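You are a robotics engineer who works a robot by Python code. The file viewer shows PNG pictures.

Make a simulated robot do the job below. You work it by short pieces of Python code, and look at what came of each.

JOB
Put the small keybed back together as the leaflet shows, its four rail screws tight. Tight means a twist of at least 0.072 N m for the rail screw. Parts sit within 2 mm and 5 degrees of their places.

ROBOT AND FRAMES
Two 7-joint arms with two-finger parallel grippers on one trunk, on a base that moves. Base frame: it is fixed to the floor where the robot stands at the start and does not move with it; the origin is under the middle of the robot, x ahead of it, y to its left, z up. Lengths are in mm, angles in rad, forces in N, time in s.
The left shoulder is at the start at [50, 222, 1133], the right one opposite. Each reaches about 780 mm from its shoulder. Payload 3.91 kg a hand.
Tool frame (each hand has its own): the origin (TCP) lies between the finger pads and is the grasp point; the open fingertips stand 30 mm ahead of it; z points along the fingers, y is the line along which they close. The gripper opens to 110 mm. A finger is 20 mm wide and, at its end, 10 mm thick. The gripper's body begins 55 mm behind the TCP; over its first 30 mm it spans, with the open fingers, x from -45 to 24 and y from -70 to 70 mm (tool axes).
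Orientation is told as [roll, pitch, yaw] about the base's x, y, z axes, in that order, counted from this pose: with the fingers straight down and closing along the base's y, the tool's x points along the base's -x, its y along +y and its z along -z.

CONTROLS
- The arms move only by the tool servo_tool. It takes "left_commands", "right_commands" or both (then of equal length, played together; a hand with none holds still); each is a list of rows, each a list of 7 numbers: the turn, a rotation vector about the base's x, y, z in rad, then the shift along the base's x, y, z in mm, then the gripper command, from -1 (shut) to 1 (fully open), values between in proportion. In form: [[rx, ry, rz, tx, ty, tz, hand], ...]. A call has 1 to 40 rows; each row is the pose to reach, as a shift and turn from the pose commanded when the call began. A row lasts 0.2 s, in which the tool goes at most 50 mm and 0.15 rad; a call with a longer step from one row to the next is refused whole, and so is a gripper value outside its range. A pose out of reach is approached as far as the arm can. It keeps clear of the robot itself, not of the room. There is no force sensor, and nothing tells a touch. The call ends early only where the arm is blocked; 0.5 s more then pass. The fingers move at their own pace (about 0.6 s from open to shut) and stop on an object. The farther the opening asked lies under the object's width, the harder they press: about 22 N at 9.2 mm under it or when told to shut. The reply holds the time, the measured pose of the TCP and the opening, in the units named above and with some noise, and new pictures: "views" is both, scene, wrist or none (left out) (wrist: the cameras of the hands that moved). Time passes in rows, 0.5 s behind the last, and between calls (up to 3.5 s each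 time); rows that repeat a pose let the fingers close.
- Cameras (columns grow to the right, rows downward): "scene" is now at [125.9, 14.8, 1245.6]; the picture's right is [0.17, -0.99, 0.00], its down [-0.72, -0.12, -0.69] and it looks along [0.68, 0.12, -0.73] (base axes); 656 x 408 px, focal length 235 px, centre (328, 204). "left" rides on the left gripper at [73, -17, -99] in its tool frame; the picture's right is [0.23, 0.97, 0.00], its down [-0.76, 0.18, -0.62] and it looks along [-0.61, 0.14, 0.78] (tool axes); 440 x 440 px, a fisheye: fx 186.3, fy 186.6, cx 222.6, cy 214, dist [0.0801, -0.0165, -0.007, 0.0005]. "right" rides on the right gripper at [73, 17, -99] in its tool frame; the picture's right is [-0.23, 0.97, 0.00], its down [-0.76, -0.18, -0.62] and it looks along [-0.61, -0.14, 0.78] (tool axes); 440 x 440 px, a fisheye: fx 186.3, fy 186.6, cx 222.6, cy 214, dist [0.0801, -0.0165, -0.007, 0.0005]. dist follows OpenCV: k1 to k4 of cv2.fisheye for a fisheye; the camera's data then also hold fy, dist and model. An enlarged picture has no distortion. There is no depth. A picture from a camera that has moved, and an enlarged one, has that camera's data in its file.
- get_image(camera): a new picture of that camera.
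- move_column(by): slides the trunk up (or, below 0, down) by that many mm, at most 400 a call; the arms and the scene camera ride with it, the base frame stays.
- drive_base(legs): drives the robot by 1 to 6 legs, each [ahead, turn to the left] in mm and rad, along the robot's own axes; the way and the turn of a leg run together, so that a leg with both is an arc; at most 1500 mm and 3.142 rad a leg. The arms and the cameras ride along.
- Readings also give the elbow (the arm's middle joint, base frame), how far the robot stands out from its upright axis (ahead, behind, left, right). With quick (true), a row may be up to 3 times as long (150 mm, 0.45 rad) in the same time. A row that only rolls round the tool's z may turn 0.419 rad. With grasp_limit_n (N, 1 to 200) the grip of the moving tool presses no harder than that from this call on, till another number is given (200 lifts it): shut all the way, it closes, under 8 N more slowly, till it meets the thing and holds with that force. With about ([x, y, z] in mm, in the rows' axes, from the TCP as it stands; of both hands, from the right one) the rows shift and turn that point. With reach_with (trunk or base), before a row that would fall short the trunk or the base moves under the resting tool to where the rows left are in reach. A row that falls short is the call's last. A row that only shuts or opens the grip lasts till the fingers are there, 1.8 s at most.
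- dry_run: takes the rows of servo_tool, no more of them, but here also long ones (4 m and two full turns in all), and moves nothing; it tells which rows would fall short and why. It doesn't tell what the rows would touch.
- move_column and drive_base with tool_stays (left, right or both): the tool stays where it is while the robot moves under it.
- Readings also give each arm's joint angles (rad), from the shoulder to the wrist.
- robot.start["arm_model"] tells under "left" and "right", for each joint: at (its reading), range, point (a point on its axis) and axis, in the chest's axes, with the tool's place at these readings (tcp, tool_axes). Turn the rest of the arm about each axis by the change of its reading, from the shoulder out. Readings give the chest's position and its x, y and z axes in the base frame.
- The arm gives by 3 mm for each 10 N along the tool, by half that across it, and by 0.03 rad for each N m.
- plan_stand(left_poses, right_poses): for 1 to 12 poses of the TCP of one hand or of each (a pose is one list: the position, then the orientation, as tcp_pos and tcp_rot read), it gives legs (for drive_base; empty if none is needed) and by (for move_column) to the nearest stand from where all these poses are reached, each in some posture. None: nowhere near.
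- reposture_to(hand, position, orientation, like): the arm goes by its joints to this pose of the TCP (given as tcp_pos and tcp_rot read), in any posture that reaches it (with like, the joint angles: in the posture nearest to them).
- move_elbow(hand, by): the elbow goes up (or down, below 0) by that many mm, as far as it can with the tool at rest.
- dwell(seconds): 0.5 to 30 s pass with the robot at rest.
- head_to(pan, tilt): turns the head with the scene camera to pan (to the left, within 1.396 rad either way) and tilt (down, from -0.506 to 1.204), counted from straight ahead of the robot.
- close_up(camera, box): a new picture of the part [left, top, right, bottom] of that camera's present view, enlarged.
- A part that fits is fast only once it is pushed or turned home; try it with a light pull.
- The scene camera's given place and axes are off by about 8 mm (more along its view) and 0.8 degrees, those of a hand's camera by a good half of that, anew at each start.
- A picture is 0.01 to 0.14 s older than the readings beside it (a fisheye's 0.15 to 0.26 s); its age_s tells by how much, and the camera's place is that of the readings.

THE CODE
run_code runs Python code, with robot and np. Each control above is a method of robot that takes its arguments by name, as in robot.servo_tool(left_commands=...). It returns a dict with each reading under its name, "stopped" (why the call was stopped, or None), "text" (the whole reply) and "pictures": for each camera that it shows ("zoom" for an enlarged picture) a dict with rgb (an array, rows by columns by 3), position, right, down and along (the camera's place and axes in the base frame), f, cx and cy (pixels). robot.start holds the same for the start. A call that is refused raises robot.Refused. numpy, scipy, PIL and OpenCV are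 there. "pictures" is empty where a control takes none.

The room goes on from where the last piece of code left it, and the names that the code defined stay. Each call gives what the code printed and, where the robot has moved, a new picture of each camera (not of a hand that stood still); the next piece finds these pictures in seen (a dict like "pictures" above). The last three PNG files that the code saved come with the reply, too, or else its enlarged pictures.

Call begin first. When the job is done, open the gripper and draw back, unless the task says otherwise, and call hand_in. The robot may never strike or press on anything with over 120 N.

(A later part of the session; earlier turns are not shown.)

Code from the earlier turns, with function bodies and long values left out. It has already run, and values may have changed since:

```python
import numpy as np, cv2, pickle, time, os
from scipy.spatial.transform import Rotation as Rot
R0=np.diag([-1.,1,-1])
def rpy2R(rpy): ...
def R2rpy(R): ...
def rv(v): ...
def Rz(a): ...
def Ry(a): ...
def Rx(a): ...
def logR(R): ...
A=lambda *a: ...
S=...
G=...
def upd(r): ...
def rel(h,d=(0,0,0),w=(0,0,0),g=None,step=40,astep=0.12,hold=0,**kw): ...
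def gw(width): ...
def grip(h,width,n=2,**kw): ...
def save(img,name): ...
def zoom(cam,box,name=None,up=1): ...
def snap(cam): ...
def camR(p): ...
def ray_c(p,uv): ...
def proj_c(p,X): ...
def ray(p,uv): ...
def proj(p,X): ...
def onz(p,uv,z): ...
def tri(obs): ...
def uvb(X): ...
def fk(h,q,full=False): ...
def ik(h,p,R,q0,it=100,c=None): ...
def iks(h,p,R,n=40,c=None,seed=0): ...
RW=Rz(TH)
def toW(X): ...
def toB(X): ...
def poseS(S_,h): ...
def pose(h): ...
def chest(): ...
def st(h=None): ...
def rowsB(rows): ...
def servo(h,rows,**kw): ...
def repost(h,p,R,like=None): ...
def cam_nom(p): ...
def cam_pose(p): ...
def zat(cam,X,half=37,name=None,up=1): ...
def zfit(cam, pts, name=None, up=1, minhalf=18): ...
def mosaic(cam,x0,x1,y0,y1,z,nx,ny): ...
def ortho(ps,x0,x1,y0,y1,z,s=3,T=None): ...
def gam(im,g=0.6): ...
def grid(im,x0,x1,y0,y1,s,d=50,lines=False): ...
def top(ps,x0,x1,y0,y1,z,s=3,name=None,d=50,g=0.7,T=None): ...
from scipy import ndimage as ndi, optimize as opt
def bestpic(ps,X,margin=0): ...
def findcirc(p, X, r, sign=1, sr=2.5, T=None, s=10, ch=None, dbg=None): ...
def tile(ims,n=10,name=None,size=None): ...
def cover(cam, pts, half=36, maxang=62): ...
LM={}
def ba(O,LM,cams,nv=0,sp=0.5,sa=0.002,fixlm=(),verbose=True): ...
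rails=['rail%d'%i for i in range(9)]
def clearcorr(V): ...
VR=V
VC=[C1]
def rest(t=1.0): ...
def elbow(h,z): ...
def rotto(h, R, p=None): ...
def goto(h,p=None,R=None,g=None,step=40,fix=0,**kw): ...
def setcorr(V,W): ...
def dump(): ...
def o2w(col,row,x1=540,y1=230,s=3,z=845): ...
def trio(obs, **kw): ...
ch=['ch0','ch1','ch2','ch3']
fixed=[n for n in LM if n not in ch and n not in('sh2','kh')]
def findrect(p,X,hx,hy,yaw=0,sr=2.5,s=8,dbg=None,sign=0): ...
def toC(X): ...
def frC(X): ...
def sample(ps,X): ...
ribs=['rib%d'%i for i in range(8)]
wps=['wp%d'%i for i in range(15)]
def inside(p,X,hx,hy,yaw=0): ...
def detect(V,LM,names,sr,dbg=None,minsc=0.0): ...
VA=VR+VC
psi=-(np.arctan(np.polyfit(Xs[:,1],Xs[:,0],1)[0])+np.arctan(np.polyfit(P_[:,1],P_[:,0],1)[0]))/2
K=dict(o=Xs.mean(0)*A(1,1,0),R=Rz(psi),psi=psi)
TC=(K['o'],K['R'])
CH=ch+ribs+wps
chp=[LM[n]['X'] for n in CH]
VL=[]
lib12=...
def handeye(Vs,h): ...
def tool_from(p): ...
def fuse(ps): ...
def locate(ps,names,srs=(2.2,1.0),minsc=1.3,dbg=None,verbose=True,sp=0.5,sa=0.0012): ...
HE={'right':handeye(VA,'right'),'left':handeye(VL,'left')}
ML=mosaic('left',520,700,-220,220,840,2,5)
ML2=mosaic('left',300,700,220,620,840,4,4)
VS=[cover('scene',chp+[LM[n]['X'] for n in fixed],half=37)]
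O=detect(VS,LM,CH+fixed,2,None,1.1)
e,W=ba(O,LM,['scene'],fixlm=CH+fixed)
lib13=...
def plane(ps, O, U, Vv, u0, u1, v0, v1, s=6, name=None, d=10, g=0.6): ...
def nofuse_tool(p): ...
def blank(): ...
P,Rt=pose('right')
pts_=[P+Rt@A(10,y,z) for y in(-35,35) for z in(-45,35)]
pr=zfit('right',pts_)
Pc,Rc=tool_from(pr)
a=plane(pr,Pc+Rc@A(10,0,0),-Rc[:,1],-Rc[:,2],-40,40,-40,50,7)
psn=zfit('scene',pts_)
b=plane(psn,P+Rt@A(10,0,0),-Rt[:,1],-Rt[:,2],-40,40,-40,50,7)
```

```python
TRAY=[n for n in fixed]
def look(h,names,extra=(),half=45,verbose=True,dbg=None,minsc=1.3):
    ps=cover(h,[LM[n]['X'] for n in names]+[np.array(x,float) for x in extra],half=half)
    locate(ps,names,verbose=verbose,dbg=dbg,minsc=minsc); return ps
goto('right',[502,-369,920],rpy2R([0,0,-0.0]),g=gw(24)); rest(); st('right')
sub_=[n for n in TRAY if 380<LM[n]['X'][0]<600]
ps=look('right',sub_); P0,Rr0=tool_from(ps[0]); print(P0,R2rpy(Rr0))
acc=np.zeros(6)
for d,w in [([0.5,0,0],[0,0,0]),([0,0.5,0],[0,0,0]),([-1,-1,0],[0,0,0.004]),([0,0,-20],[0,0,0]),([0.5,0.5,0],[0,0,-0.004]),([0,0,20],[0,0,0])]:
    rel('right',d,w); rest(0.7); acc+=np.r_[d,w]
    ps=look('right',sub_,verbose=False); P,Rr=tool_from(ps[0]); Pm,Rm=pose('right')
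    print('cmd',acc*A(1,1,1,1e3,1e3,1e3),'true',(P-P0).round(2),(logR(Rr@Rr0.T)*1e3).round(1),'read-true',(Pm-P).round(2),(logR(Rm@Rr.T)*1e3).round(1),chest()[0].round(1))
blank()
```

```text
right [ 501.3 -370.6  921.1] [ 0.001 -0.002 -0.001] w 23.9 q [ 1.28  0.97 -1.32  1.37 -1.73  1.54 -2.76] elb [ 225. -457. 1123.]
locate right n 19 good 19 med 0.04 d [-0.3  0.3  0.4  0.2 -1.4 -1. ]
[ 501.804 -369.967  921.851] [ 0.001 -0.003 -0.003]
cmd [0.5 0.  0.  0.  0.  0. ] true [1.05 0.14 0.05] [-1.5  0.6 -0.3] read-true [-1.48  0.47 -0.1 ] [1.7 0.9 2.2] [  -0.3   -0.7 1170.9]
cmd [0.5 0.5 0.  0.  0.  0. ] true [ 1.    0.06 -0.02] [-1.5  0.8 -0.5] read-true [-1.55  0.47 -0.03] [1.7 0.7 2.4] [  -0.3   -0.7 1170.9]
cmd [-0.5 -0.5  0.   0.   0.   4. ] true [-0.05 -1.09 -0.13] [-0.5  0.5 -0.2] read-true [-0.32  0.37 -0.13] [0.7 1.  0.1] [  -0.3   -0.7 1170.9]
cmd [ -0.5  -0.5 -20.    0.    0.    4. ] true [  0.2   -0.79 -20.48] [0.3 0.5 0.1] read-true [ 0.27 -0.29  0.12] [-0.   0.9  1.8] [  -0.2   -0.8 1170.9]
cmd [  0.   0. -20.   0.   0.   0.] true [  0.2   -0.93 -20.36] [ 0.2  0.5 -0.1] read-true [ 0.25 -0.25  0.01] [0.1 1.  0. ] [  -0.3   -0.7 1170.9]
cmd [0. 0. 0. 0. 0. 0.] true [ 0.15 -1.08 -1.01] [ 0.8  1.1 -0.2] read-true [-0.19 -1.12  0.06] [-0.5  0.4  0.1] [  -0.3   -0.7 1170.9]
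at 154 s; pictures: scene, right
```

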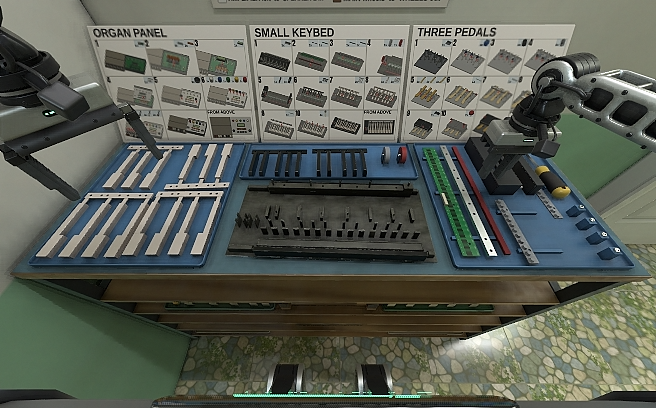

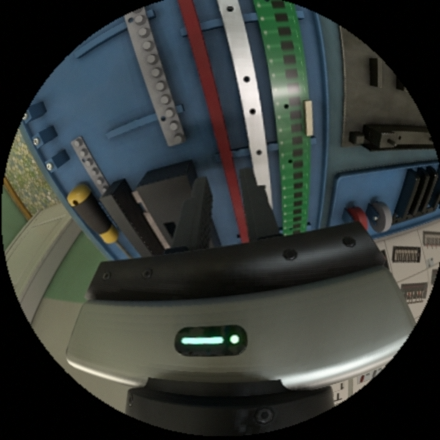

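```python
sub2=['rail3','rail4','rail5','rail6','bh1','bh2','dot10','dot12','dot14','dot16','sh0']
def step_test(seq):
    global acc
    for d,w in seq:
        rel('right',d,w); rest(0.5); acc+=np.r_[d,w]
        ps=look('right',sub2,verbose=False); P,Rr=tool_from(ps[0]); Pm,Rm=pose('right')
        print('cmd',acc*A(1,1,1,1e3,1e3,1e3),'true',(P-P0).round(2),(logR(Rr@Rr0.T)*1e3).round(1),'q',S['right_joint angles'])
z3=[0,0,0]
step_test([(z3,[0,0,0.003])]*5+[(z3,[0,0,-0.003])]*7+[(z3,[0,0,0.006])]+[([0,0.4,0],z3)]*5+[([0,-0.4,0],z3)]*5)
blank()
```

```text
cmd [0. 0. 0. 0. 0. 3.] true [ 1.09 -0.9  -0.94] [-0.7  1.  -1. ] q [1.276, 0.969, -1.316, 1.363, -1.735, 1.543, -2.765]
cmd [0. 0. 0. 0. 0. 6.] true [ 1.06 -0.99 -0.91] [-0.8  0.9 -1.4] q [1.276, 0.969, -1.316, 1.365, -1.735, 1.543, -2.765]
cmd [0. 0. 0. 0. 0. 9.] true [ 0.98  0.04 -0.9 ] [-0.6 -0.   8. ] q [1.276, 0.967, -1.318, 1.367, -1.735, 1.543, -2.772]
cmd [ 0.  0.  0.  0.  0. 12.] true [ 1.    0.06 -0.94] [-0.5 -0.   7.9] q [1.276, 0.967, -1.318, 1.367, -1.735, 1.543, -2.77]
cmd [ 0.  0.  0.  0.  0. 15.] true [ 0.97  0.02 -0.92] [-0.7 -0.   7.5] q [1.276, 0.967, -1.318, 1.367, -1.735, 1.543, -2.77]
cmd [ 0.  0.  0.  0.  0. 12.] true [ 0.97  0.   -0.92] [-0.7  0.   7.5] q [1.276, 0.967, -1.318, 1.367, -1.735, 1.543, -2.77]
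cmd [0. 0. 0. 0. 0. 9.] true [ 0.98  0.01 -0.92] [-0.5  0.   7.8] q [1.276, 0.967, -1.318, 1.367, -1.735, 1.543, -2.77]
cmd [0. 0. 0. 0. 0. 6.] true [ 0.98  0.03 -0.92] [-0.6  0.1  7.8] q [1.276, 0.967, -1.318, 1.367, -1.735, 1.543, -2.77]
cmd [0. 0. 0. 0. 0. 3.] true [ 1.07 -0.52 -0.83] [-1.3  1.6 -2.2] q [1.276, 0.969, -1.316, 1.365, -1.735, 1.545, -2.763]
cmd [0. 0. 0. 0. 0. 0.] true [ 1.1  -0.36 -0.86] [-0.9  1.3 -1.4] q [1.276, 0.969, -1.316, 1.365, -1.735, 1.545, -2.763]
cmd [ 0.  0.  0.  0.  0. -3.] true [ 1.1  -0.39 -0.88] [-1.1  1.3 -1.5] q [1.276, 0.969, -1.316, 1.365, -1.735, 1.545, -2.763]
cmd [ 0.  0.  0.  0.  0. -6.] true [ 1.09 -0.55 -1.02] [  0.3   1.5 -10.1] q [1.276, 0.969, -1.316, 1.365, -1.735, 1.545, -2.754]
cmd [0. 0. 0. 0. 0. 0.] true [ 1.02 -0.47 -0.97] [-0.1  0.8 -1.2] q [1.276, 0.969, -1.316, 1.365, -1.735, 1.545, -2.763]
cmd [0.  0.4 0.  0.  0.  0. ] true [ 0.97 -0.55 -0.91] [-0.   0.6 -1.6] q [1.276, 0.969, -1.316, 1.365, -1.735, 1.545, -2.763]
cmd [0.  0.8 0.  0.  0.  0. ] true [ 0.96  0.68 -0.99] [-1.1  0.2 -1.2] q [1.276, 0.967, -1.316, 1.367, -1.735, 1.545, -2.761]
cmd [0.  1.2 0.  0.  0.  0. ] true [ 0.97  0.63 -1.  ] [-0.9  0.2 -1.3] q [1.276, 0.967, -1.316, 1.367, -1.735, 1.545, -2.761]
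cmd [0.  1.6 0.  0.  0.  0. ] true [ 1.13  1.57 -1.01] [ 0.2  2.4 -1.3] q [1.276, 0.965, -1.316, 1.368, -1.737, 1.545, -2.758]
cmd [0. 2. 0. 0. 0. 0.] true [ 1.14  1.57 -1.01] [ 0.2  2.3 -1.2] q [1.276, 0.965, -1.316, 1.368, -1.737, 1.545, -2.758]
cmd [0.  1.6 0.  0.  0.  0. ] true [ 1.12  1.49 -0.98] [ 0.3  2.4 -1.4] q [1.276, 0.965, -1.316, 1.368, -1.737, 1.545, -2.758]
cmd [0.  1.2 0.  0.  0.  0. ] true [ 1.12  1.5  -1.  ] [ 0.2  2.4 -1.3] q [1.276, 0.965, -1.316, 1.368, -1.737, 1.545, -2.758]
cmd [0.  0.8 0.  0.  0.  0. ] true [ 1.02  0.43 -1.09] [ 0.3  1.3 -1.4] q [1.276, 0.967, -1.316, 1.367, -1.737, 1.545, -2.761]
cmd [0.  0.4 0.  0.  0.  0. ] true [ 1.02  0.43 -1.08] [ 0.3  1.2 -1.4] q [1.276, 0.967, -1.316, 1.367, -1.737, 1.545, -2.761]
cmd [0. 0. 0. 0. 0. 0.] true [ 1.03  0.5  -1.1 ] [ 0.2  1.2 -1.3] q [1.276, 0.967, -1.316, 1.367, -1.737, 1.545, -2.761]
at 174 s; pictures: scene
```

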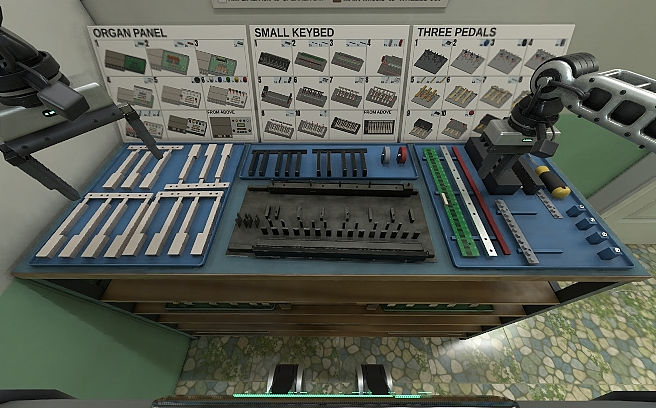

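```python
def seq_test(label,rows):
    global acc
    servo('right',[list(r_[3:])+list(r_[:3])+[G['right']] for r_ in rows]); rest(0.5); acc+=np.array(rows[-1],float)
    ps=look('right',sub2,verbose=False); P,Rr=tool_from(ps[0])
    print(label,'cmd',acc*A(1,1,1,1e3,1e3,1e3),'true-cmd',(P-P0-acc[:3]).round(2),((logR(Rr@Rr0.T)-acc[3:])*1e3).round(1))
def wig(d,w,s=1): 
    b=np.r_[d,w]; return [b+A(0,0,0,0,0,0.02*s),b+A(0,0,0,0,0,0.02*s),b,b]
seq_test('wig+',wig(z3,z3))
seq_test('wig-',wig(z3,z3,-1))
seq_test('wig+',wig([0.4,0.4,0.4],[0,0,0.004]))
seq_test('wig+',wig([0.3,-0.8,0],[0.004,0,0]))
seq_test('wig+',wig([0,0,0],[0,0.004,-0.007]))
seq_test('desc',[A(0,0,-3*(i+1),0,0,0) for i in range(4)])
seq_test('desc',[A(0,0,-1.2*(i+1),0,0,0) for i in range(5)])
seq_test('yaw4+z',[A(0,0,3*(i+1),0,0,0.005) for i in range(6)])
seq_test('zwig',[A(0.5,0.5,3,0,0,0),A(0.5,0.5,3,0,0,0),A(0.5,0.5,0,0,0,0)])
seq_test('zwig',[A(-0.5,0.3,3,0,0,0),A(-0.5,0.3,3,0,0,0),A(-0.5,0.3,0,0,0,0)])
seq_test('wig+',wig(z3,z3))
blank()
```

```text
wig+ cmd [0. 0. 0. 0. 0. 0.] true-cmd [ 0.95 -0.62 -1.02] [ 0.2  0.7 -1.4]
wig- cmd [0. 0. 0. 0. 0. 0.] true-cmd [ 0.95 -0.47 -1.24] [ 0.1  1.4 -0.7]
wig+ cmd [0.4 0.4 0.4 0.  0.  4. ] true-cmd [ 0.57  0.09 -0.39] [ 0.4  1.2 -4.4]
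wig+ cmd [ 0.7 -0.4  0.4  4.   0.   4. ] true-cmd [ 0.27 -0.4  -0.52] [ 4.1  0.4 -1.4]
wig+ cmd [ 0.7 -0.4  0.4  4.   4.  -3. ] true-cmd [ 1.63 -0.14 -0.67] [ 4.6  6.5 -3.1]
desc cmd [  0.7  -0.4 -11.6   4.    4.   -3. ] true-cmd [ 1.14 -0.14 -0.59] [ 4.3  7.2 -2.8]
desc cmd [  0.7  -0.4 -17.6   4.    4.   -3. ] true-cmd [ 1.04 -0.31 -0.86] [ 4.3  6.7 -3.2]
yaw4+z cmd [ 0.7 -0.4  0.4  4.   4.   2. ] true-cmd [ 0.99 -0.15 -1.17] [ 4.2  6.2 -8.5]
zwig cmd [1.2 0.1 0.4 4.  4.  2. ] true-cmd [ 0.56  0.38 -1.15] [ 4.5  6.2 -7.7]
zwig cmd [0.7 0.4 0.4 4.  4.  2. ] true-cmd [ 1.13  0.02 -0.47] [ 3.9  6.6 -8.3]
wig+ cmd [0.7 0.4 0.4 4.  4.  2. ] true-cmd [ 1.17  0.11 -0.6 ] [ 5.3  6.6 -3.8]
at 191 s; pictures: scene
```

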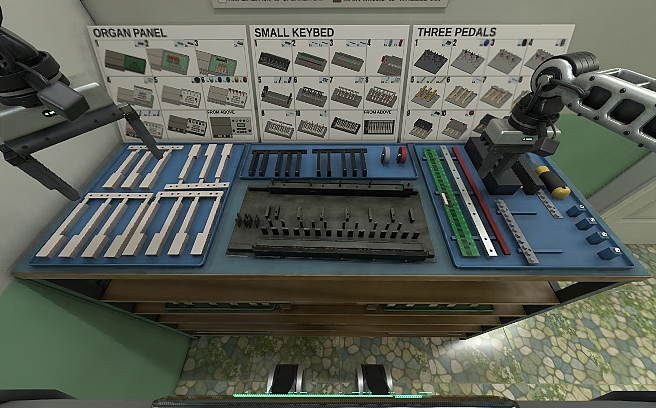

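```python
ims=[]
for i in [1,2,4,6]: ims.append(top(VR[i],322,342,-380,-355,838.2,12,d=5,g=0.8))
for i in [0,1,2,7]: ims.append(top(VR[i],665,685,-382,-357,838.2,12,d=5,g=0.8))
tile(ims,4,'a.png');
```

```text
at 191 s; pictures: a.png
```

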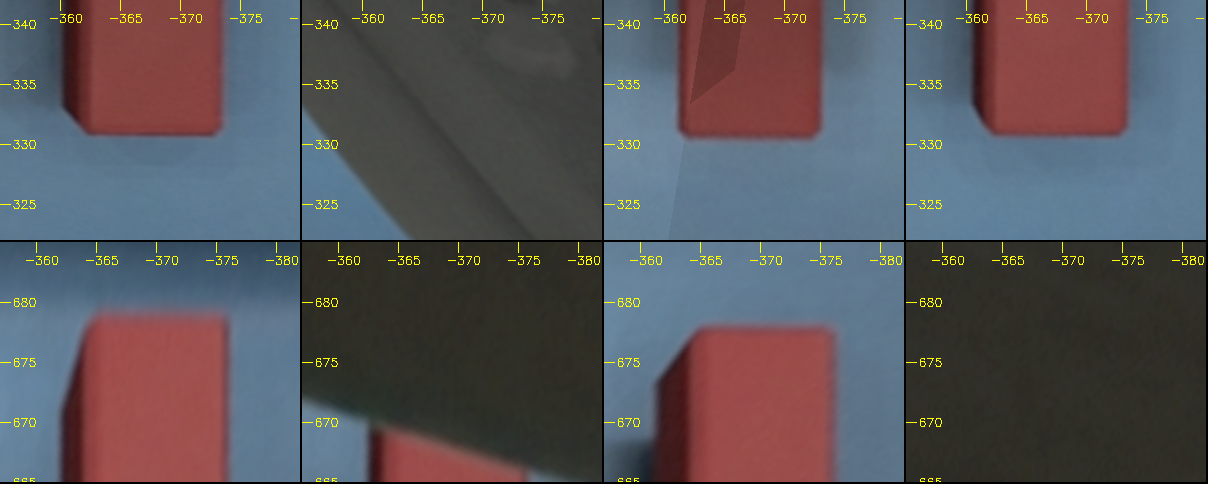

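```python
lib14=r'''
TIP=28.7; QA=0.00873
def quant(d,w):
    db=RW@np.asarray(d,float); wb=RW@np.asarray(w,float)
    db=np.where(np.abs(db)<0.6,0,np.round(db)); wb=np.where(np.abs(wb)<0.0052,0,np.round(wb/QA)*QA)
    return RW.T@db,RW.T@wb
def nudge(h,d=(0,0,0),w=(0,0,0),step=10,t=0.6):
    d,w=quant(d,w)
    if np.abs(d).max()==0 and np.abs(w).max()==0: return False
    rel(h,d,w,step=step); rest(t); return True
def near(names,X,n=12): return sorted(names,key=lambda k:np.linalg.norm(LM[k]['X']-X))[:n]
def truepose(h,names,n=14,verbose=False,minsc=1.3):
    p=snap(h); o,R=cam_pose(p); P,Rt=pose(h); c=[]
    for k in names:
        d=(LM[k]['X']-o); dc=d@R; ang=np.degrees(np.arctan2(np.hypot(dc[0],dc[1]),dc[2])); dt=d@Rt
        if ang<55 and dt[2]>0 and -dt[0]/dt[2]<1.05: c.append((np.linalg.norm(d)*(1+(ang/60)**2),k))
    sel=[k for _,k in sorted(c)[:n]]
    if not sel:
        fuse(p); print('no landmarks'); return tool_from(p)+([p],)
    ps=cover(h,[LM[k]['X'] for k in sel],half=45); O,e=locate(ps,sel,verbose=verbose,minsc=minsc)
    if (e<0.3).sum()<4: print('few landmarks',len(e),(e<0.3).sum())
    return tool_from(ps[0])+(ps,)
def settle(h,P,R,names,it=4,verbose=True,minsc=1.3):
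    for i in range(it+1):
        Pt,Rt,ps=truepose(h,names,minsc=minsc); d=np.asarray(P,float)-Pt; w=logR(R@Rt.T)
        if verbose: print(' err',(-d).round(2),(-w*1e3).round(1))
        if i==it or not nudge(h,d,w): break
    return Pt,Rt,ps
def down(h,dz,step=4,t=0.5):
    r=rel(h,[0,0,-round(dz)],step=step); rest(t); return r
'''
open('/workdir/lib14.py','w').write(lib14); exec(lib14)
Rg=rpy2R([0,0,-0.007])
goto('right',[504.2,-368.5,880],Rg,g=gw(20)); rest()
Pt,Rt,ps=settle('right',[504.2,-368.5,880],Rg,TRAY)
down('right',Pt[2]-(835+TIP))
Pt,Rt,ps=truepose('right',TRAY); print(Pt,R2rpy(Rt)); st('right')
zat('right',[504,-368.5,840],37,'a.png',1.5);
```

```text
err [-0.33 -0.45  0.22] [-1.2 -1.3  2.4]
[ 503.795 -368.503  863.37 ] [-0.002 -0.    -0.004]
right [ 503.9 -367.3  863. ] [-0.002  0.    -0.005] w 20.0 q [ 1.18  0.93 -1.34  1.3  -1.77  1.42 -2.78] elb [ 228. -449. 1100.]
at 194 s; pictures: scene, right, a.png
```

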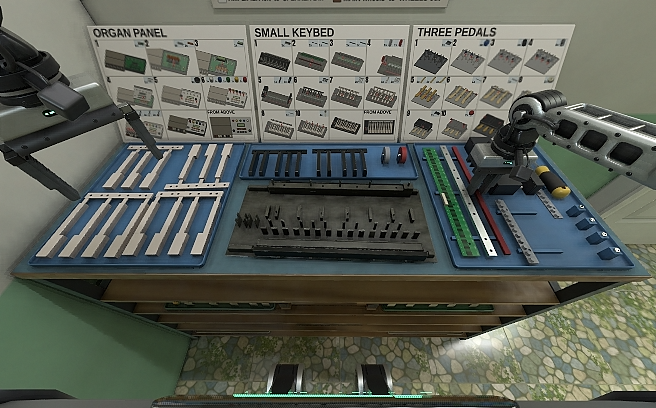

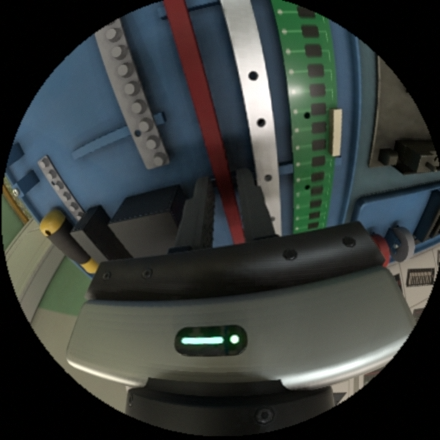

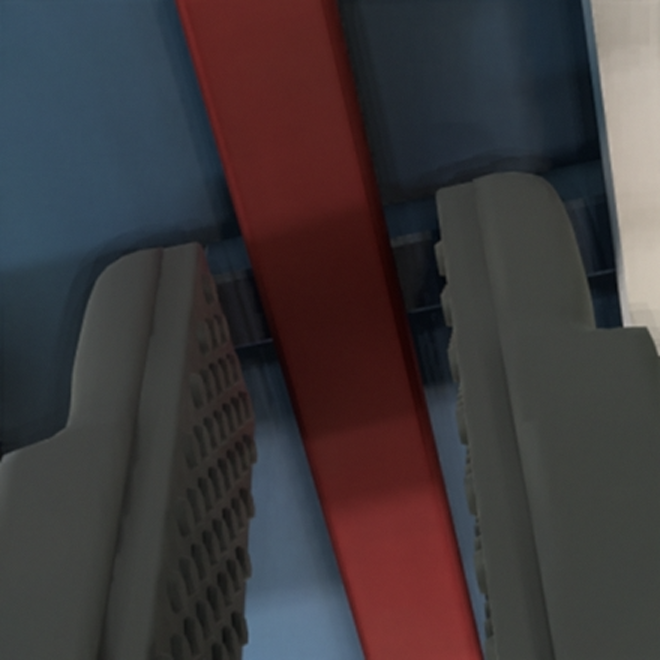

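```python
grip('right',0,n=2,grasp_limit_n=15); rest(); st('right')
Pg,Rgr,ps=truepose('right',TRAY); print(Pg,R2rpy(Rgr))
rel('right',[0,0,25],step=8); rest(); st('right')
zfit('scene',[[330,-368,860],[680,-368,860],[500,-300,830],[500,-420,900]],'a.png',1.5);
```

```text
right [ 503.8 -367.4  862.9] [-0.002  0.    -0.005] w 11.3 q [ 1.18  0.93 -1.34  1.3  -1.77  1.42 -2.78] elb [ 228. -449. 1100.]
[ 503.715 -368.606  863.274] [-0.002 -0.    -0.004]
right [ 503.9 -369.9  887.5] [-0.002  0.    -0.005] w 11.3 q [ 1.22  0.95 -1.32  1.33 -1.76  1.48 -2.77] elb [ 226. -452. 1107.]
at 198 s; pictures: scene, right, a.png
```

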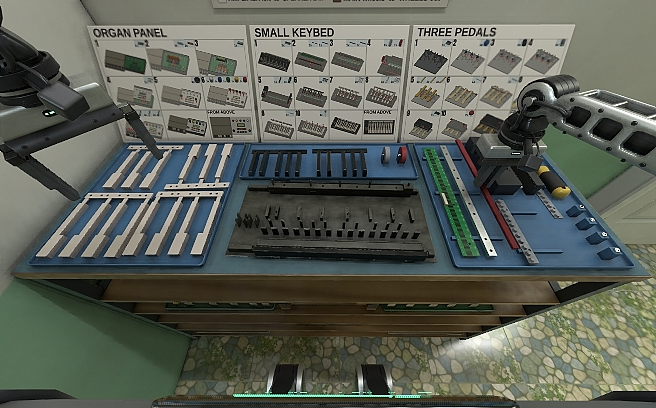

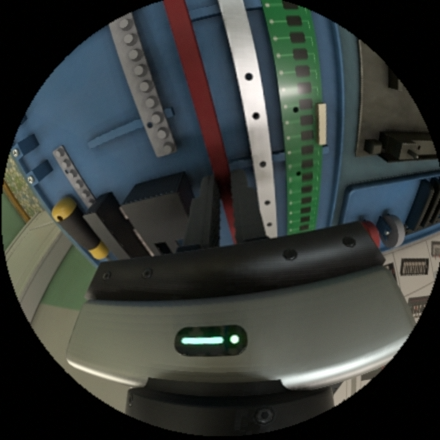

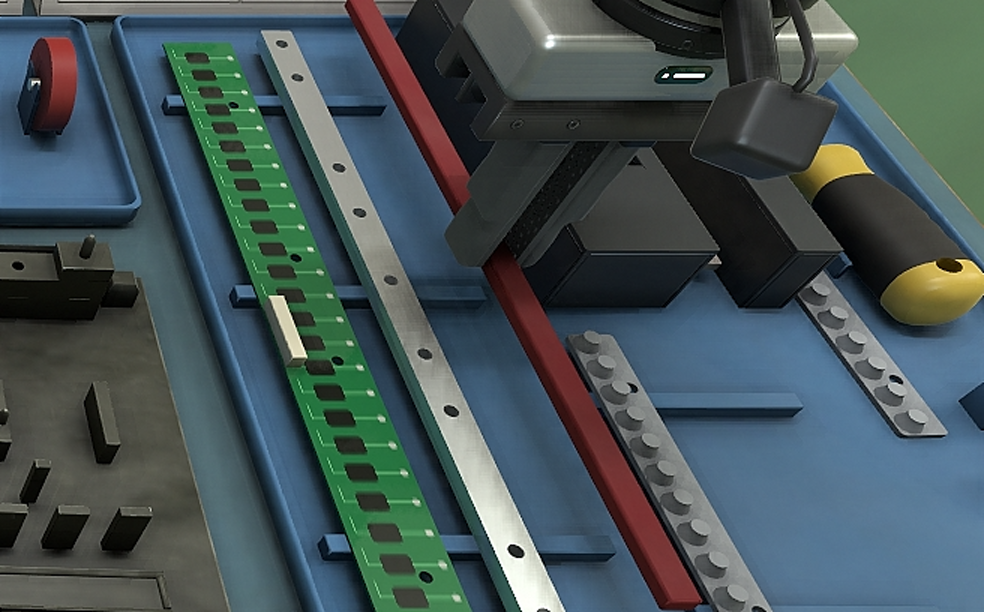

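```python
lib15=r'''
def tool_for(Xp,Rp,hold):
    # tool pose that brings the held part's frame to (Xp,Rp); hold = part frame in tool axes
    Rt=Rp@hold[1].T; return np.asarray(Xp,float)-Rt@hold[0],Rt
def mark(p,pts,up=1.5,col=(255,255,0),r=3,g=0.7):
    im=cv2.resize(gam(p['rgb'],g),None,fx=up,fy=up,interpolation=cv2.INTER_CUBIC)
    for X in pts:
        u,v=(proj(p,X)+.5)*up-.5
        if abs(u)<5000 and abs(v)<5000: cv2.circle(im,(int(u*16),int(v*16)),int(r*16),col,1,cv2.LINE_AA,4)
    return im
def scene_look(names=None,extra=(),verbose=True):
    names=names or CH
    ps=cover('scene',[LM[n]['X'] for n in names]+[np.array(x,float) for x in extra],half=37)
    locate(ps,names,verbose=verbose,minsc=1.0,sp=0.8,sa=0.002); return ps
'''
open('/workdir/lib15.py','w').write(lib15); exec(lib15)
hold=(A(-0.45,0,Pg[2]-839.2),R0.copy())   # frame at the middle of the felt's top face
Xt=frC([-149.8,-0.15,843.0]); Rp=Rz(psi-np.pi/2)
Ptg,Rtg=tool_for(Xt+A(0,0,22),Rp,hold); print(Ptg,R2rpy(Rtg))
rel('right',[0,0,70],step=25)
goto('right',[Ptg[0],Ptg[1],955],Rtg,step=25); goto('right',Ptg,Rtg,step=15); rest()
Pt,Rt,ps=settle('right',Ptg,Rtg,CH); st('right')
ends=[Pt+Rt@(hold[0]+hold[1]@A(x,y,0)) for x in(-173.1,173.1) for y in(-6,6)]
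pss=scene_look(extra=ends); zt=np.mean([e[2] for e in ends]); print(toC(ends))
tile([top(pss,-170,-130,150,190,zt,10,d=5,T=TC),top(pss,-170,-130,-190,-150,zt,10,d=5,T=TC)],2,'a.png');
```

```text
[356.599 -21.393 889.074] [ 0.     0.    -1.606]
 err [ 0.36 -0.15 -0.16] [-4.5 -1.6 -5.7]
 err [ 0.41 -0.22 -0.27] [-4.7 -2.   3.5]
right [357.3 -22.  889.6] [ 0.002 -0.004 -1.6  ] w 11.3 q [ 1.25  0.35 -1.52  1.88 -1.88  1.61 -0.02] elb [ 319. -308. 1076.]
locate scene n 20 good 19 med 0.07 d [-0.5  0.6 -0.9 -1.3 -1.9 -0.1]
[[-155.928  172.612  863.912]
 [-143.928  172.653  863.939]
 [-154.733 -173.582  865.529]
 [-142.734 -173.541  865.555]]
at 206 s; pictures: scene, right, a.png
```

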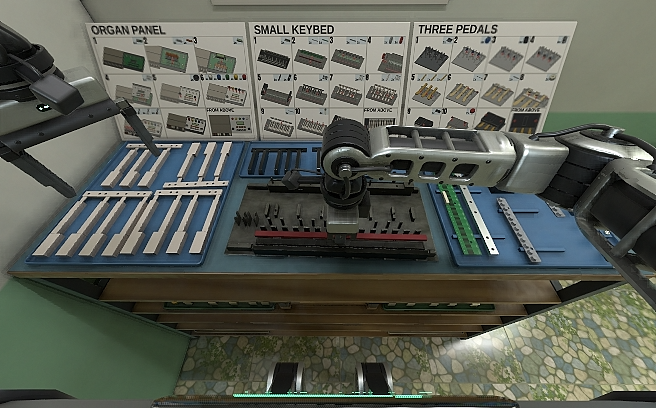

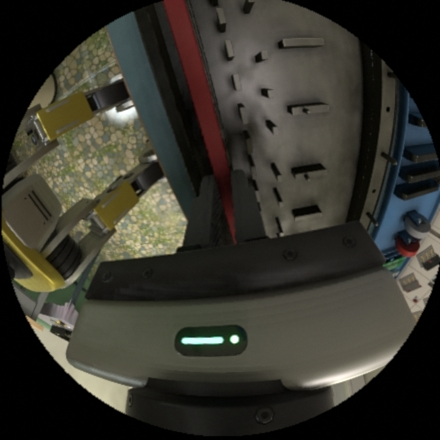

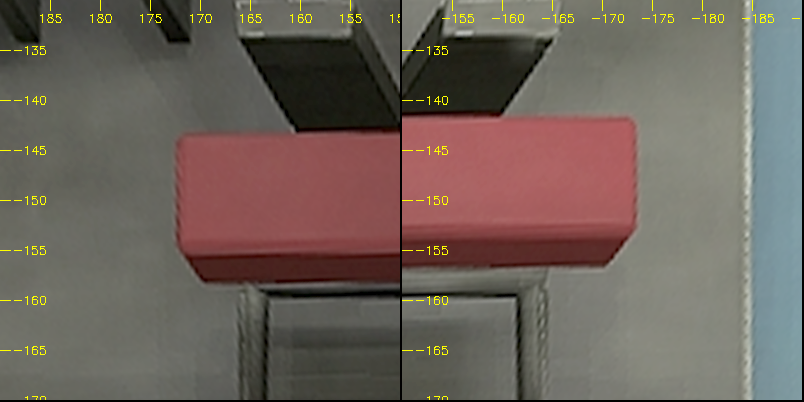

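```python
HE['right']=(HE['right'][0]-A(0,0.5,0),HE['right'][1])
nudge('right',[-1,0.3,0])
down('right',14)
Pt,Rt,ps=truepose('right',CH); print(toC(Pt),R2rpy(Rt)-R2rpy(Rtg))
down('right',Pt[2]-869.2,step=2)
Pt,Rt,ps=truepose('right',CH); print(toC(Pt),R2rpy(Rt)-R2rpy(Rtg)); st('right')
ends=[Pt+Rt@(hold[0]+hold[1]@A(x,y,0)) for x in(-173.1,173.1) for y in(-6,6)]
pss=scene_look(extra=ends); zt=np.mean([e[2] for e in ends]); print(toC(ends))
tile([top(pss,-170,-130,150,190,zt,10,d=5,T=TC),top(pss,-170,-130,-190,-150,zt,10,d=5,T=TC),zat('right',Pt-A(0,0,28),37)['rgb']],3,'a.png');
```

```text
[-149.853    0.896  874.002] [ 0.003 -0.006  0.004]
[-149.777    0.797  869.066] [ 0.002 -0.005  0.003]
right [356.2 -21.3 868.8] [ 0.002 -0.004 -1.6  ] w 11.3 q [ 1.22  0.35 -1.55  1.86 -1.92  1.58 -0.03] elb [ 319. -306. 1065.]
locate scene n 21 good 19 med 0.09 d [-0.5  0.7 -0.8 -1.3 -1.7 -0.1]
[[-156.312  173.314  844.189]
 [-144.312  173.355  844.217]
 [-155.122 -172.881  845.772]
 [-143.122 -172.839  845.801]]
at 210 s; pictures: scene, right, a.png
```

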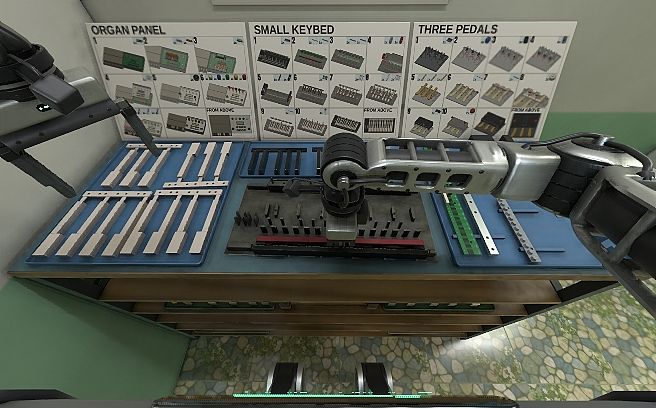

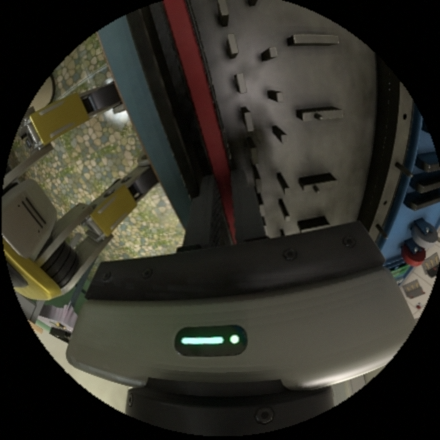

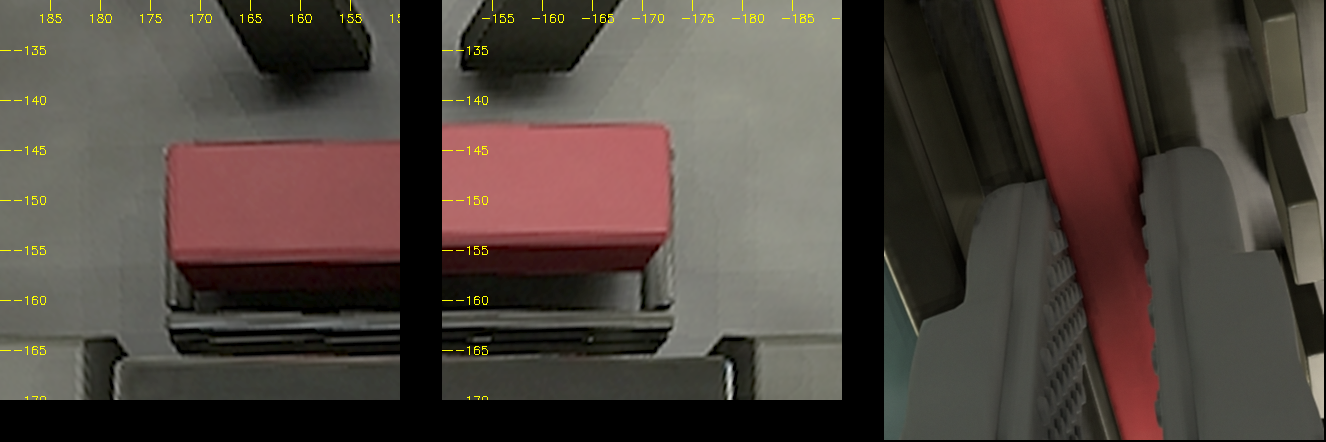

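```python
grip('right',14.6,n=3); rest(); st('right')
rel('right',[0,0,20],step=5); rel('right',[0,0,60],step=20); rest()
pss=scene_look(extra=ends)
ps=mosaic('right',frC([-170,0,0])[0]-8,frC([-130,0,0])[0]+8,-210,150,843,1,6)+cover('right',[LM[n]['X'] for n in wps+ribs],45); locate(ps,wps+ribs)
tile([top(pss,-170,-130,150,190,843,8,d=5,T=TC),top(pss,-170,-130,-190,-150,843,8,d=5,T=TC),top(ps,-170,-130,120,160,843,8,d=5,T=TC),top(ps,-170,-130,-190,-150,843,8,d=5,T=TC)],4,'a.png');
```

```text
right [356.2 -21.3 868.9] [ 0.002 -0.004 -1.6  ] w 14.1 q [ 1.22  0.35 -1.55  1.86 -1.92  1.58 -0.03] elb [ 319. -306. 1065.]
locate scene n 25 good 25 med 0.09 d [ 0.3  0.5 -0.7 -1.  -1.4  0.1]
locate right n 14 good 11 med 0.14 d [ 0.5  0.9 -0.6 -1.6 -4.3 -2.8]
at 215 s; pictures: scene, right, a.png
```

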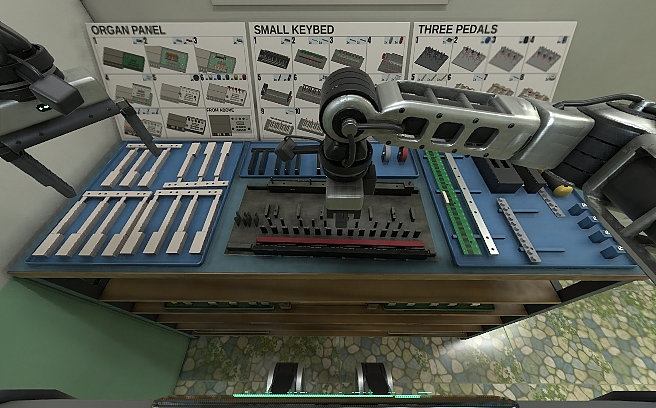

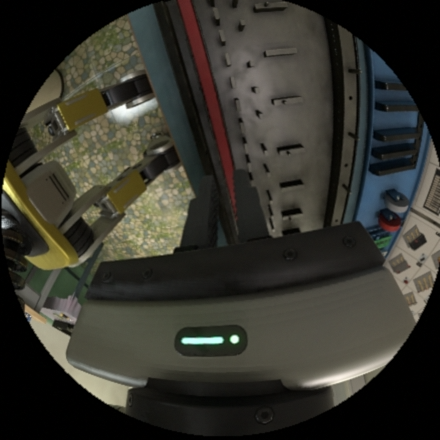

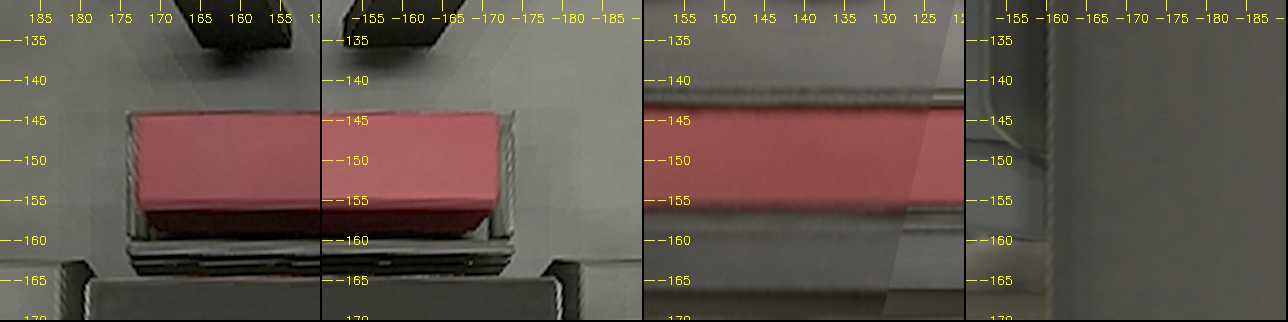

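```python
goto('right',frC([-150,0,880]),Rtg,g=-1,step=15); rest()
Pt,Rt,ps=truepose('right',CH); print(toC(Pt)); z0=Pt[2]
down('right',Pt[2]-874); cmdz=z0-round(z0-874)
for i in range(6):
    Pt,Rt,ps=truepose('right',CH); print('cmd',round(cmdz,1),'true',toC(Pt).round(2),'read',pose('right')[0][2])
    if Pt[2]-cmdz>1.3 or i==5: break
    down('right',1); cmdz-=1
rel('right',[0,0,70],step=15); blank()
```

```text
[-147.443    0.463  879.132]
cmd 874.1 true [-147.38    0.94  873.74] read 874.3
cmd 873.1 true [-147.35    0.84  872.76] read 872.9
cmd 872.1 true [-147.35    0.89  872.81] read 873.0
cmd 871.1 true [-147.29    0.88  871.5 ] read 871.7
cmd 870.1 true [-147.29    0.88  871.5 ] read 871.7
at 224 s; pictures: scene, right
```

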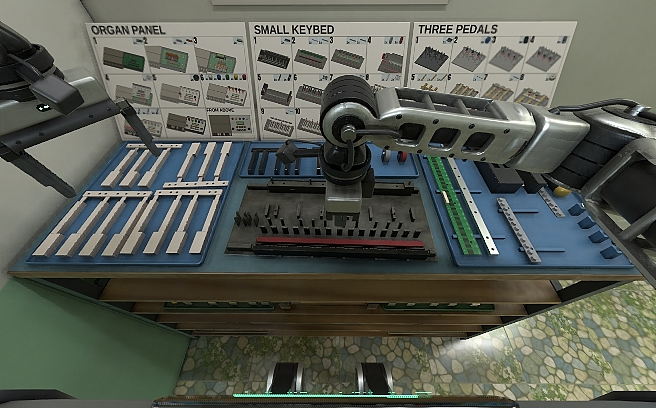

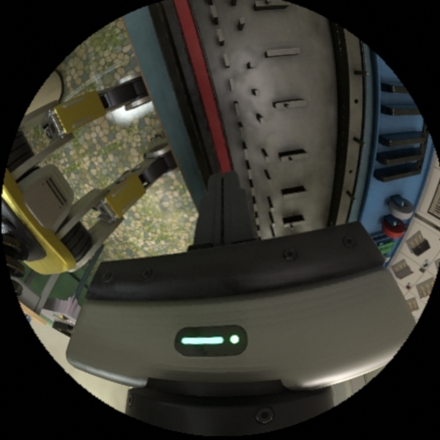

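```python
bn=['bh%d'%i for i in range(4)]+['dot%d'%i for i in range(25)]
Xb=np.array([LM[n]['X'] for n in bn[:4]]); yb=np.arctan(np.polyfit(Xb[:,0],Xb[:,1],1)[0]); Ob=Xb.mean(0); Ob[2]=834.83; Rb=Rz(yb); print(Ob,yb)
BOARD={}
for n in bn:
    X=(LM[n]['X']-Ob)@Rb; X[2]=0; BOARD[n]=dict(X=X,r=LM[n]['r'],sign=LM[n]['sign'])
print([BOARD[n]['X'].round(2) for n in bn[:5]+bn[-1:]], [toC(LM['rib%d'%i]['X']).round(2) for i in(6,4,3,1)])
# board pins: base circles and tips
for i in (1,3,4,6):
    for v in range(6):
        c=cam_pose(VC[v][0])[0]; X=LM['rib%d'%i]['X']+K['R']@A(-6.1,0,7.0); 
        if np.hypot(*(c-X)[:2])<110:
            p=bestpic(VC[v],X,25)
            if p is None: continue
            Y,uv,sc=findcirc(p,X,0.8,-1,2,s=16); print(i,v,toC(Y).round(2),round(sc,1),((Y-c)/(c-Y)[2])[:2].round(2))
Pgrasp=Ob+Rb@A(485.5-Ob[0],5.95,0); Rg=rpy2R([0,0,yb])
goto('right',[Pgrasp[0],Pgrasp[1],950],Rg,g=gw(40)); goto('right',[Pgrasp[0],Pgrasp[1],872],Rg,step=20); rest()
Pt,Rt,ps=settle('right',[Pgrasp[0],Pgrasp[1],872],Rg,TRAY)
zat('right',Pgrasp,45,'a.png',1.5);
```

```text
[ 492.493 -300.484  834.83 ] -0.006872917251134295
[array([135.04,  -0.01,   0.  ]), array([29.97,  0.01,  0.  ]), array([-30.01,   0.02,   0.  ]), array([-134.99,   -0.02,    0.  ]), array([172.12,  -8.43,   0.  ]), array([-157.86,   -8.43,    0.  ])] [array([ -69.55, -123.07,  841.53]), array([-69.54, -18.27, 841.4 ]), array([-69.58,  41.65, 841.3 ]), array([-69.61, 146.38, 841.54])]
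1 2 [-75.5  146.7  848.54] 2.0 [0.19 0.23]
3 0 [-75.67  42.   848.3 ] 1.9 [0.07 0.34]
3 2 [-75.46  41.5  848.3 ] 2.0 [ 0.17 -0.29]
3 3 [-75.76  41.79 848.3 ] 1.8 [-0.12  0.03]
3 5 [-75.42  42.09 848.3 ] 1.7 [0.22 0.36]
4 0 [-75.64 -18.12 848.4 ] 2.2 [0.06 0.12]
4 1 [-75.6  -17.73 848.4 ] 2.0 [0.1  0.45]
4 3 [-75.76 -18.43 848.4 ] 1.6 [-0.13 -0.27]
4 4 [-75.79 -17.98 848.4 ] 2.1 [-0.2   0.24]
4 5 [-75.39 -18.11 848.4 ] 2.0 [0.21 0.07]
6 0 [ -75.56 -123.24  848.53] 2.2 [ 0.05 -0.27]
6 1 [ -75.58 -123.14  848.53] 1.9 [ 0.08 -0.06]
6 4 [ -75.75 -123.25  848.53] 2.1 [-0.22 -0.25]
6 5 [ -75.42 -123.41  848.53] 2.0 [ 0.19 -0.44]
 err [ 0.28  1.92 -0.13] [ 0.4 -6.8 -3.2]
 err [ 0.65 -0.27 -0.07] [ 0.   3.6 -4.1]
 err [-0.51 -0.05  0.16] [-0.8  4.1 -3.2]
at 231 s; pictures: scene, right, a.png
```

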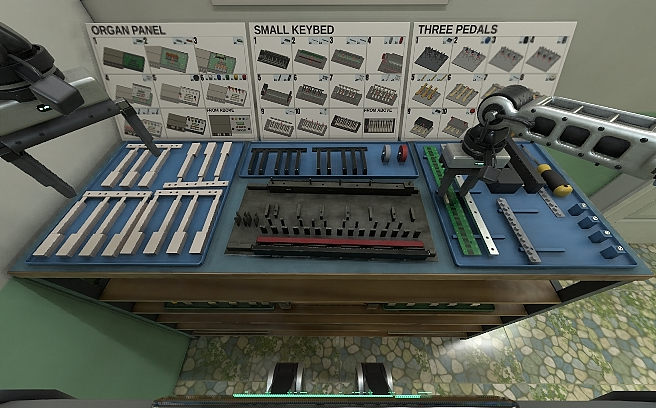

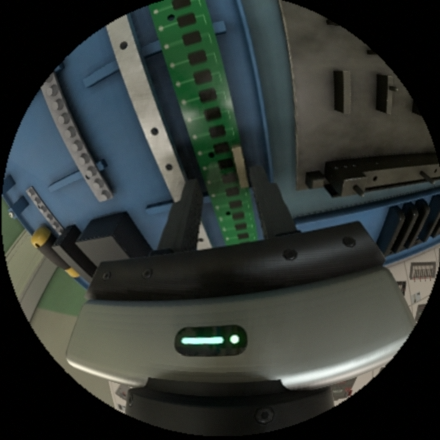

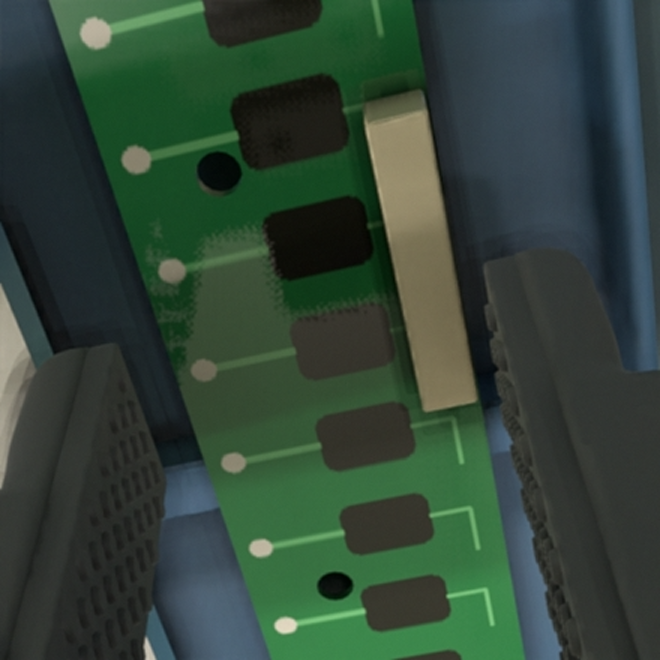

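```python
lib16=r'''
def fitpart(pss,M,Xp,Rp,srs=(2.5,1.0),minsc=1.3,dbg=None,sp=2.0,sa=0.02,verbose=True):
    # pose of a part with model M (features on level planes of the part) from one or more sets of pictures
    if isinstance(pss[0],dict): pss=[pss]
    x=np.zeros(6); Xp=np.asarray(Xp,float); e=np.zeros(0)
    for sr in srs:
        Rn=rv(x[3:])@Rp; yaw=np.arctan2(Rn[1,0],Rn[0,0])
        L={n:dict(m,X=Xp+x[:3]+Rn@m['X'],yaw=yaw) for n,m in M.items()}
        O=detect(pss,L,list(L),sr,dbg if sr==srs[-1] else None,minsc)
        if not O: print('nothing found'); break
        Xm=np.array([M[o[1]]['X'] for o in O])@Rp.T; rr=[ray(o[2],o[3]) for o in O]; o0=np.array([q[0] for q in rr]); d=np.array([q[1] for q in rr])
        def er(x):
            e=Xp+x[:3]+Xm@rv(x[3:]).T-o0; return e-d*(e*d).sum(1)[:,None]
        for loss in('soft_l1','cauchy'):
            x=opt.least_squares(lambda x:np.r_[er(x).ravel()/0.1,x/(np.r_[np.ones(3)*sp,np.ones(3)*sa])],x,loss=loss,f_scale=2,x_scale=A(1,1,1,.01,.01,.01)).x
        e=np.linalg.norm(er(x),axis=1)
    if verbose: print('part n',len(e),'good',int((e<0.3).sum()),'med',np.median(e).round(2) if len(e) else None,'d',(x*A(1,1,1,1e3,1e3,1e3)).round(2))
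    return Xp+x[:3],rv(x[3:])@Rp
def inhand(h,M,hold,dbg=None,**kw):
    p=snap(h); Pt,Rt=tool_from(p); Xp=Pt+Rt@hold[0]; Rp=Rt@hold[1]
    o,R=cam_pose(p); pts=[]
    for m in M.values():
        X=Xp+Rp@m['X']; dt=(X-o)@Rt
        if -dt[0]/dt[2]<1.1: pts.append(X)
    ps=cover(h,pts,half=40); Pt,Rt=tool_from(ps[0])
    X,R=fitpart(ps,M,Xp,Rp,dbg=dbg,**kw); return (Rt.T@(X-Pt),Rt.T@R),ps
def partpose(Pt,Rt,hold): return Pt+Rt@hold[0],Rt@hold[1]
def showerr(X,R,Xt,Rt_,pts):
    print('  ends off (chassis axes):',[((X+R@np.array(q,float)-Xt-Rt_@np.array(q,float))@K['R']).round(2) for q in pts],'rot',(logR(R@Rt_.T)*1e3).round(1))
'''
open('/workdir/lib16.py','w').write(lib16); exec(lib16)
down('right',Pt[2]-859.2,step=3)
Pt,Rt,ps=truepose('right',TRAY); print(Pt,R2rpy(Rt))
grip('right',0,n=2,grasp_limit_n=20); rest(); st('right')
hold=(Rt.T@(Ob-Pt),Rt.T@Rb); TRAY=[n for n in TRAY if n not in bn]
rel('right',[0,0,20],step=6); rest()
dbg=[]; hold,ps=inhand('right',BOARD,hold,dbg); print(hold[0],logR(R0@hold[1])*1e3)
tile(dbg,16,'a.png')
zfit('scene',[[330,-300,860],[680,-300,860],[500,-260,830],[500,-380,900]],'b.png',1.5);
```

```text
[ 484.31  -295.321  859.328] [ 0.     0.004 -0.01 ]
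right [ 484.1 -295.4  859.6] [ 0.     0.005 -0.012] w 35.0 q [ 1.26  0.89 -1.5   1.5  -1.75  1.4  -2.52] elb [ 241. -442. 1107.]
part n 15 good 15 med 0.02 d [ 0.04 -1.04  0.07  3.61  0.5   0.62]
[-8.388 -6.125 24.384] [ 3.552 -3.882  3.767]
at 237 s; pictures: scene, right, a.png, b.png
```

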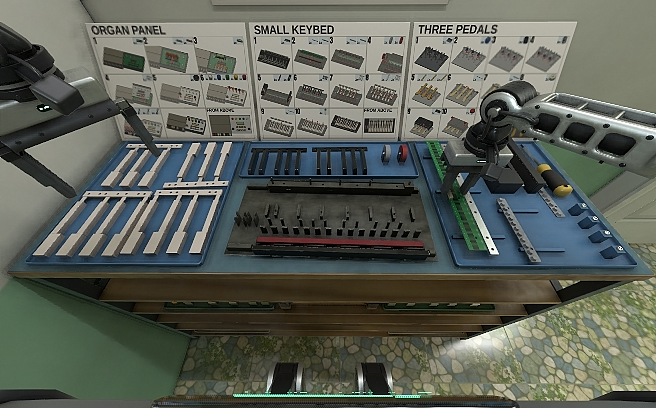

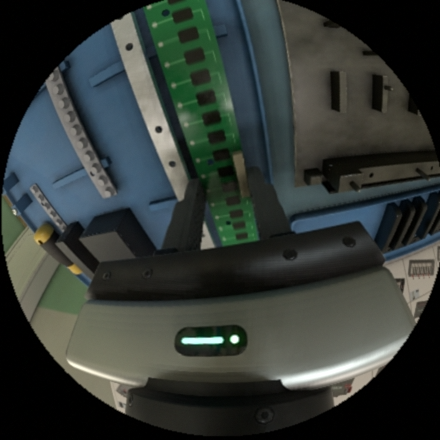

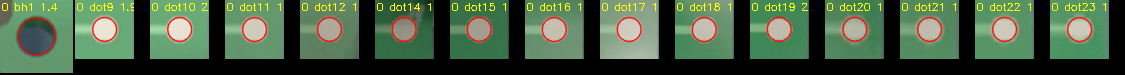

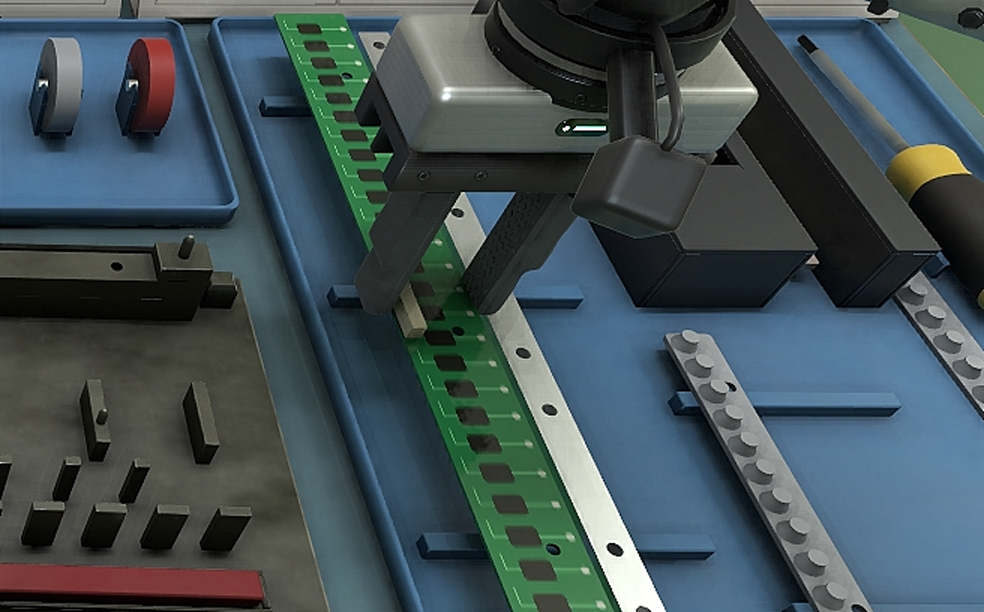

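```python
Xt=frC([-75.63,11.75,843.0]); Rp=Rz(psi-np.pi/2); BP=[[135,0,0],[-135,0,0]]
Ptg,Rtg=tool_for(Xt+A(0,0,25),Rp,hold)
rel('right',[0,0,70],step=25)
goto('right',[Ptg[0],Ptg[1],950],Rtg,step=25); goto('right',Ptg,Rtg,step=15); rest()
hold,_=inhand('right',BOARD,hold); Ptg,Rtg=tool_for(Xt+A(0,0,25),Rp,hold)
Pt,Rt,ps=settle('right',Ptg,Rtg,wps+ch,it=2)
down('right',14); Ptg,Rtg=tool_for(Xt+A(0,0,11),Rp,hold)
Pt,Rt,ps=settle('right',Ptg,Rtg,wps+ch); X,R=partpose(Pt,Rt,hold); showerr(X,R,Xt,Rp,BP)
pss=scene_look(wps+ch,extra=[X+R@m['X'] for m in BOARD.values()])
X2,R2=fitpart(pss,BOARD,X,R,minsc=1.0,sp=0.5,sa=0.003); showerr(X2,R2,Xt,Rp,BP)
zat('right',X+R@A(-30,0,0),37,'a.png',1.5);
```

```text
part n 17 good 17 med 0.03 d [-0.   -0.   -0.03  0.21  4.82 -0.12]
 err [ 2.19 -0.15 -0.84] [-3.9 11.  -1. ]
 err [-0.05  0.56 -0.01] [ 5.   2.4 -1.5]
 err [-0.46  0.47 -0.24] [ 6.4  4.1 -1.8]
 err [-0.56  0.92  0.38] [-4.2  4.2 -1.3]
 err [ 0.49 -0.12  0.25] [-4.5  3.9 -1.1]
  ends off (chassis axes): [array([ 0.24, -0.21, 11.94]), array([ 0.55, -0.21, 10.69])] rot [-4.5  3.9 -1.1]
locate scene n 18 good 18 med 0.06 d [ 0.6  0.4 -0.6 -0.8 -0.9  0.1]
part n 28 good 28 med 0.03 d [ 0.53  0.11 -0.53 -0.06 -0.23  0.09]
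  ends off (chassis axes): [array([ 0.78, -0.08, 11.41]), array([ 1.06, -0.08, 10.15])] rot [-4.5  3.6 -1.1]
at 249 s; pictures: scene, right, a.png
```

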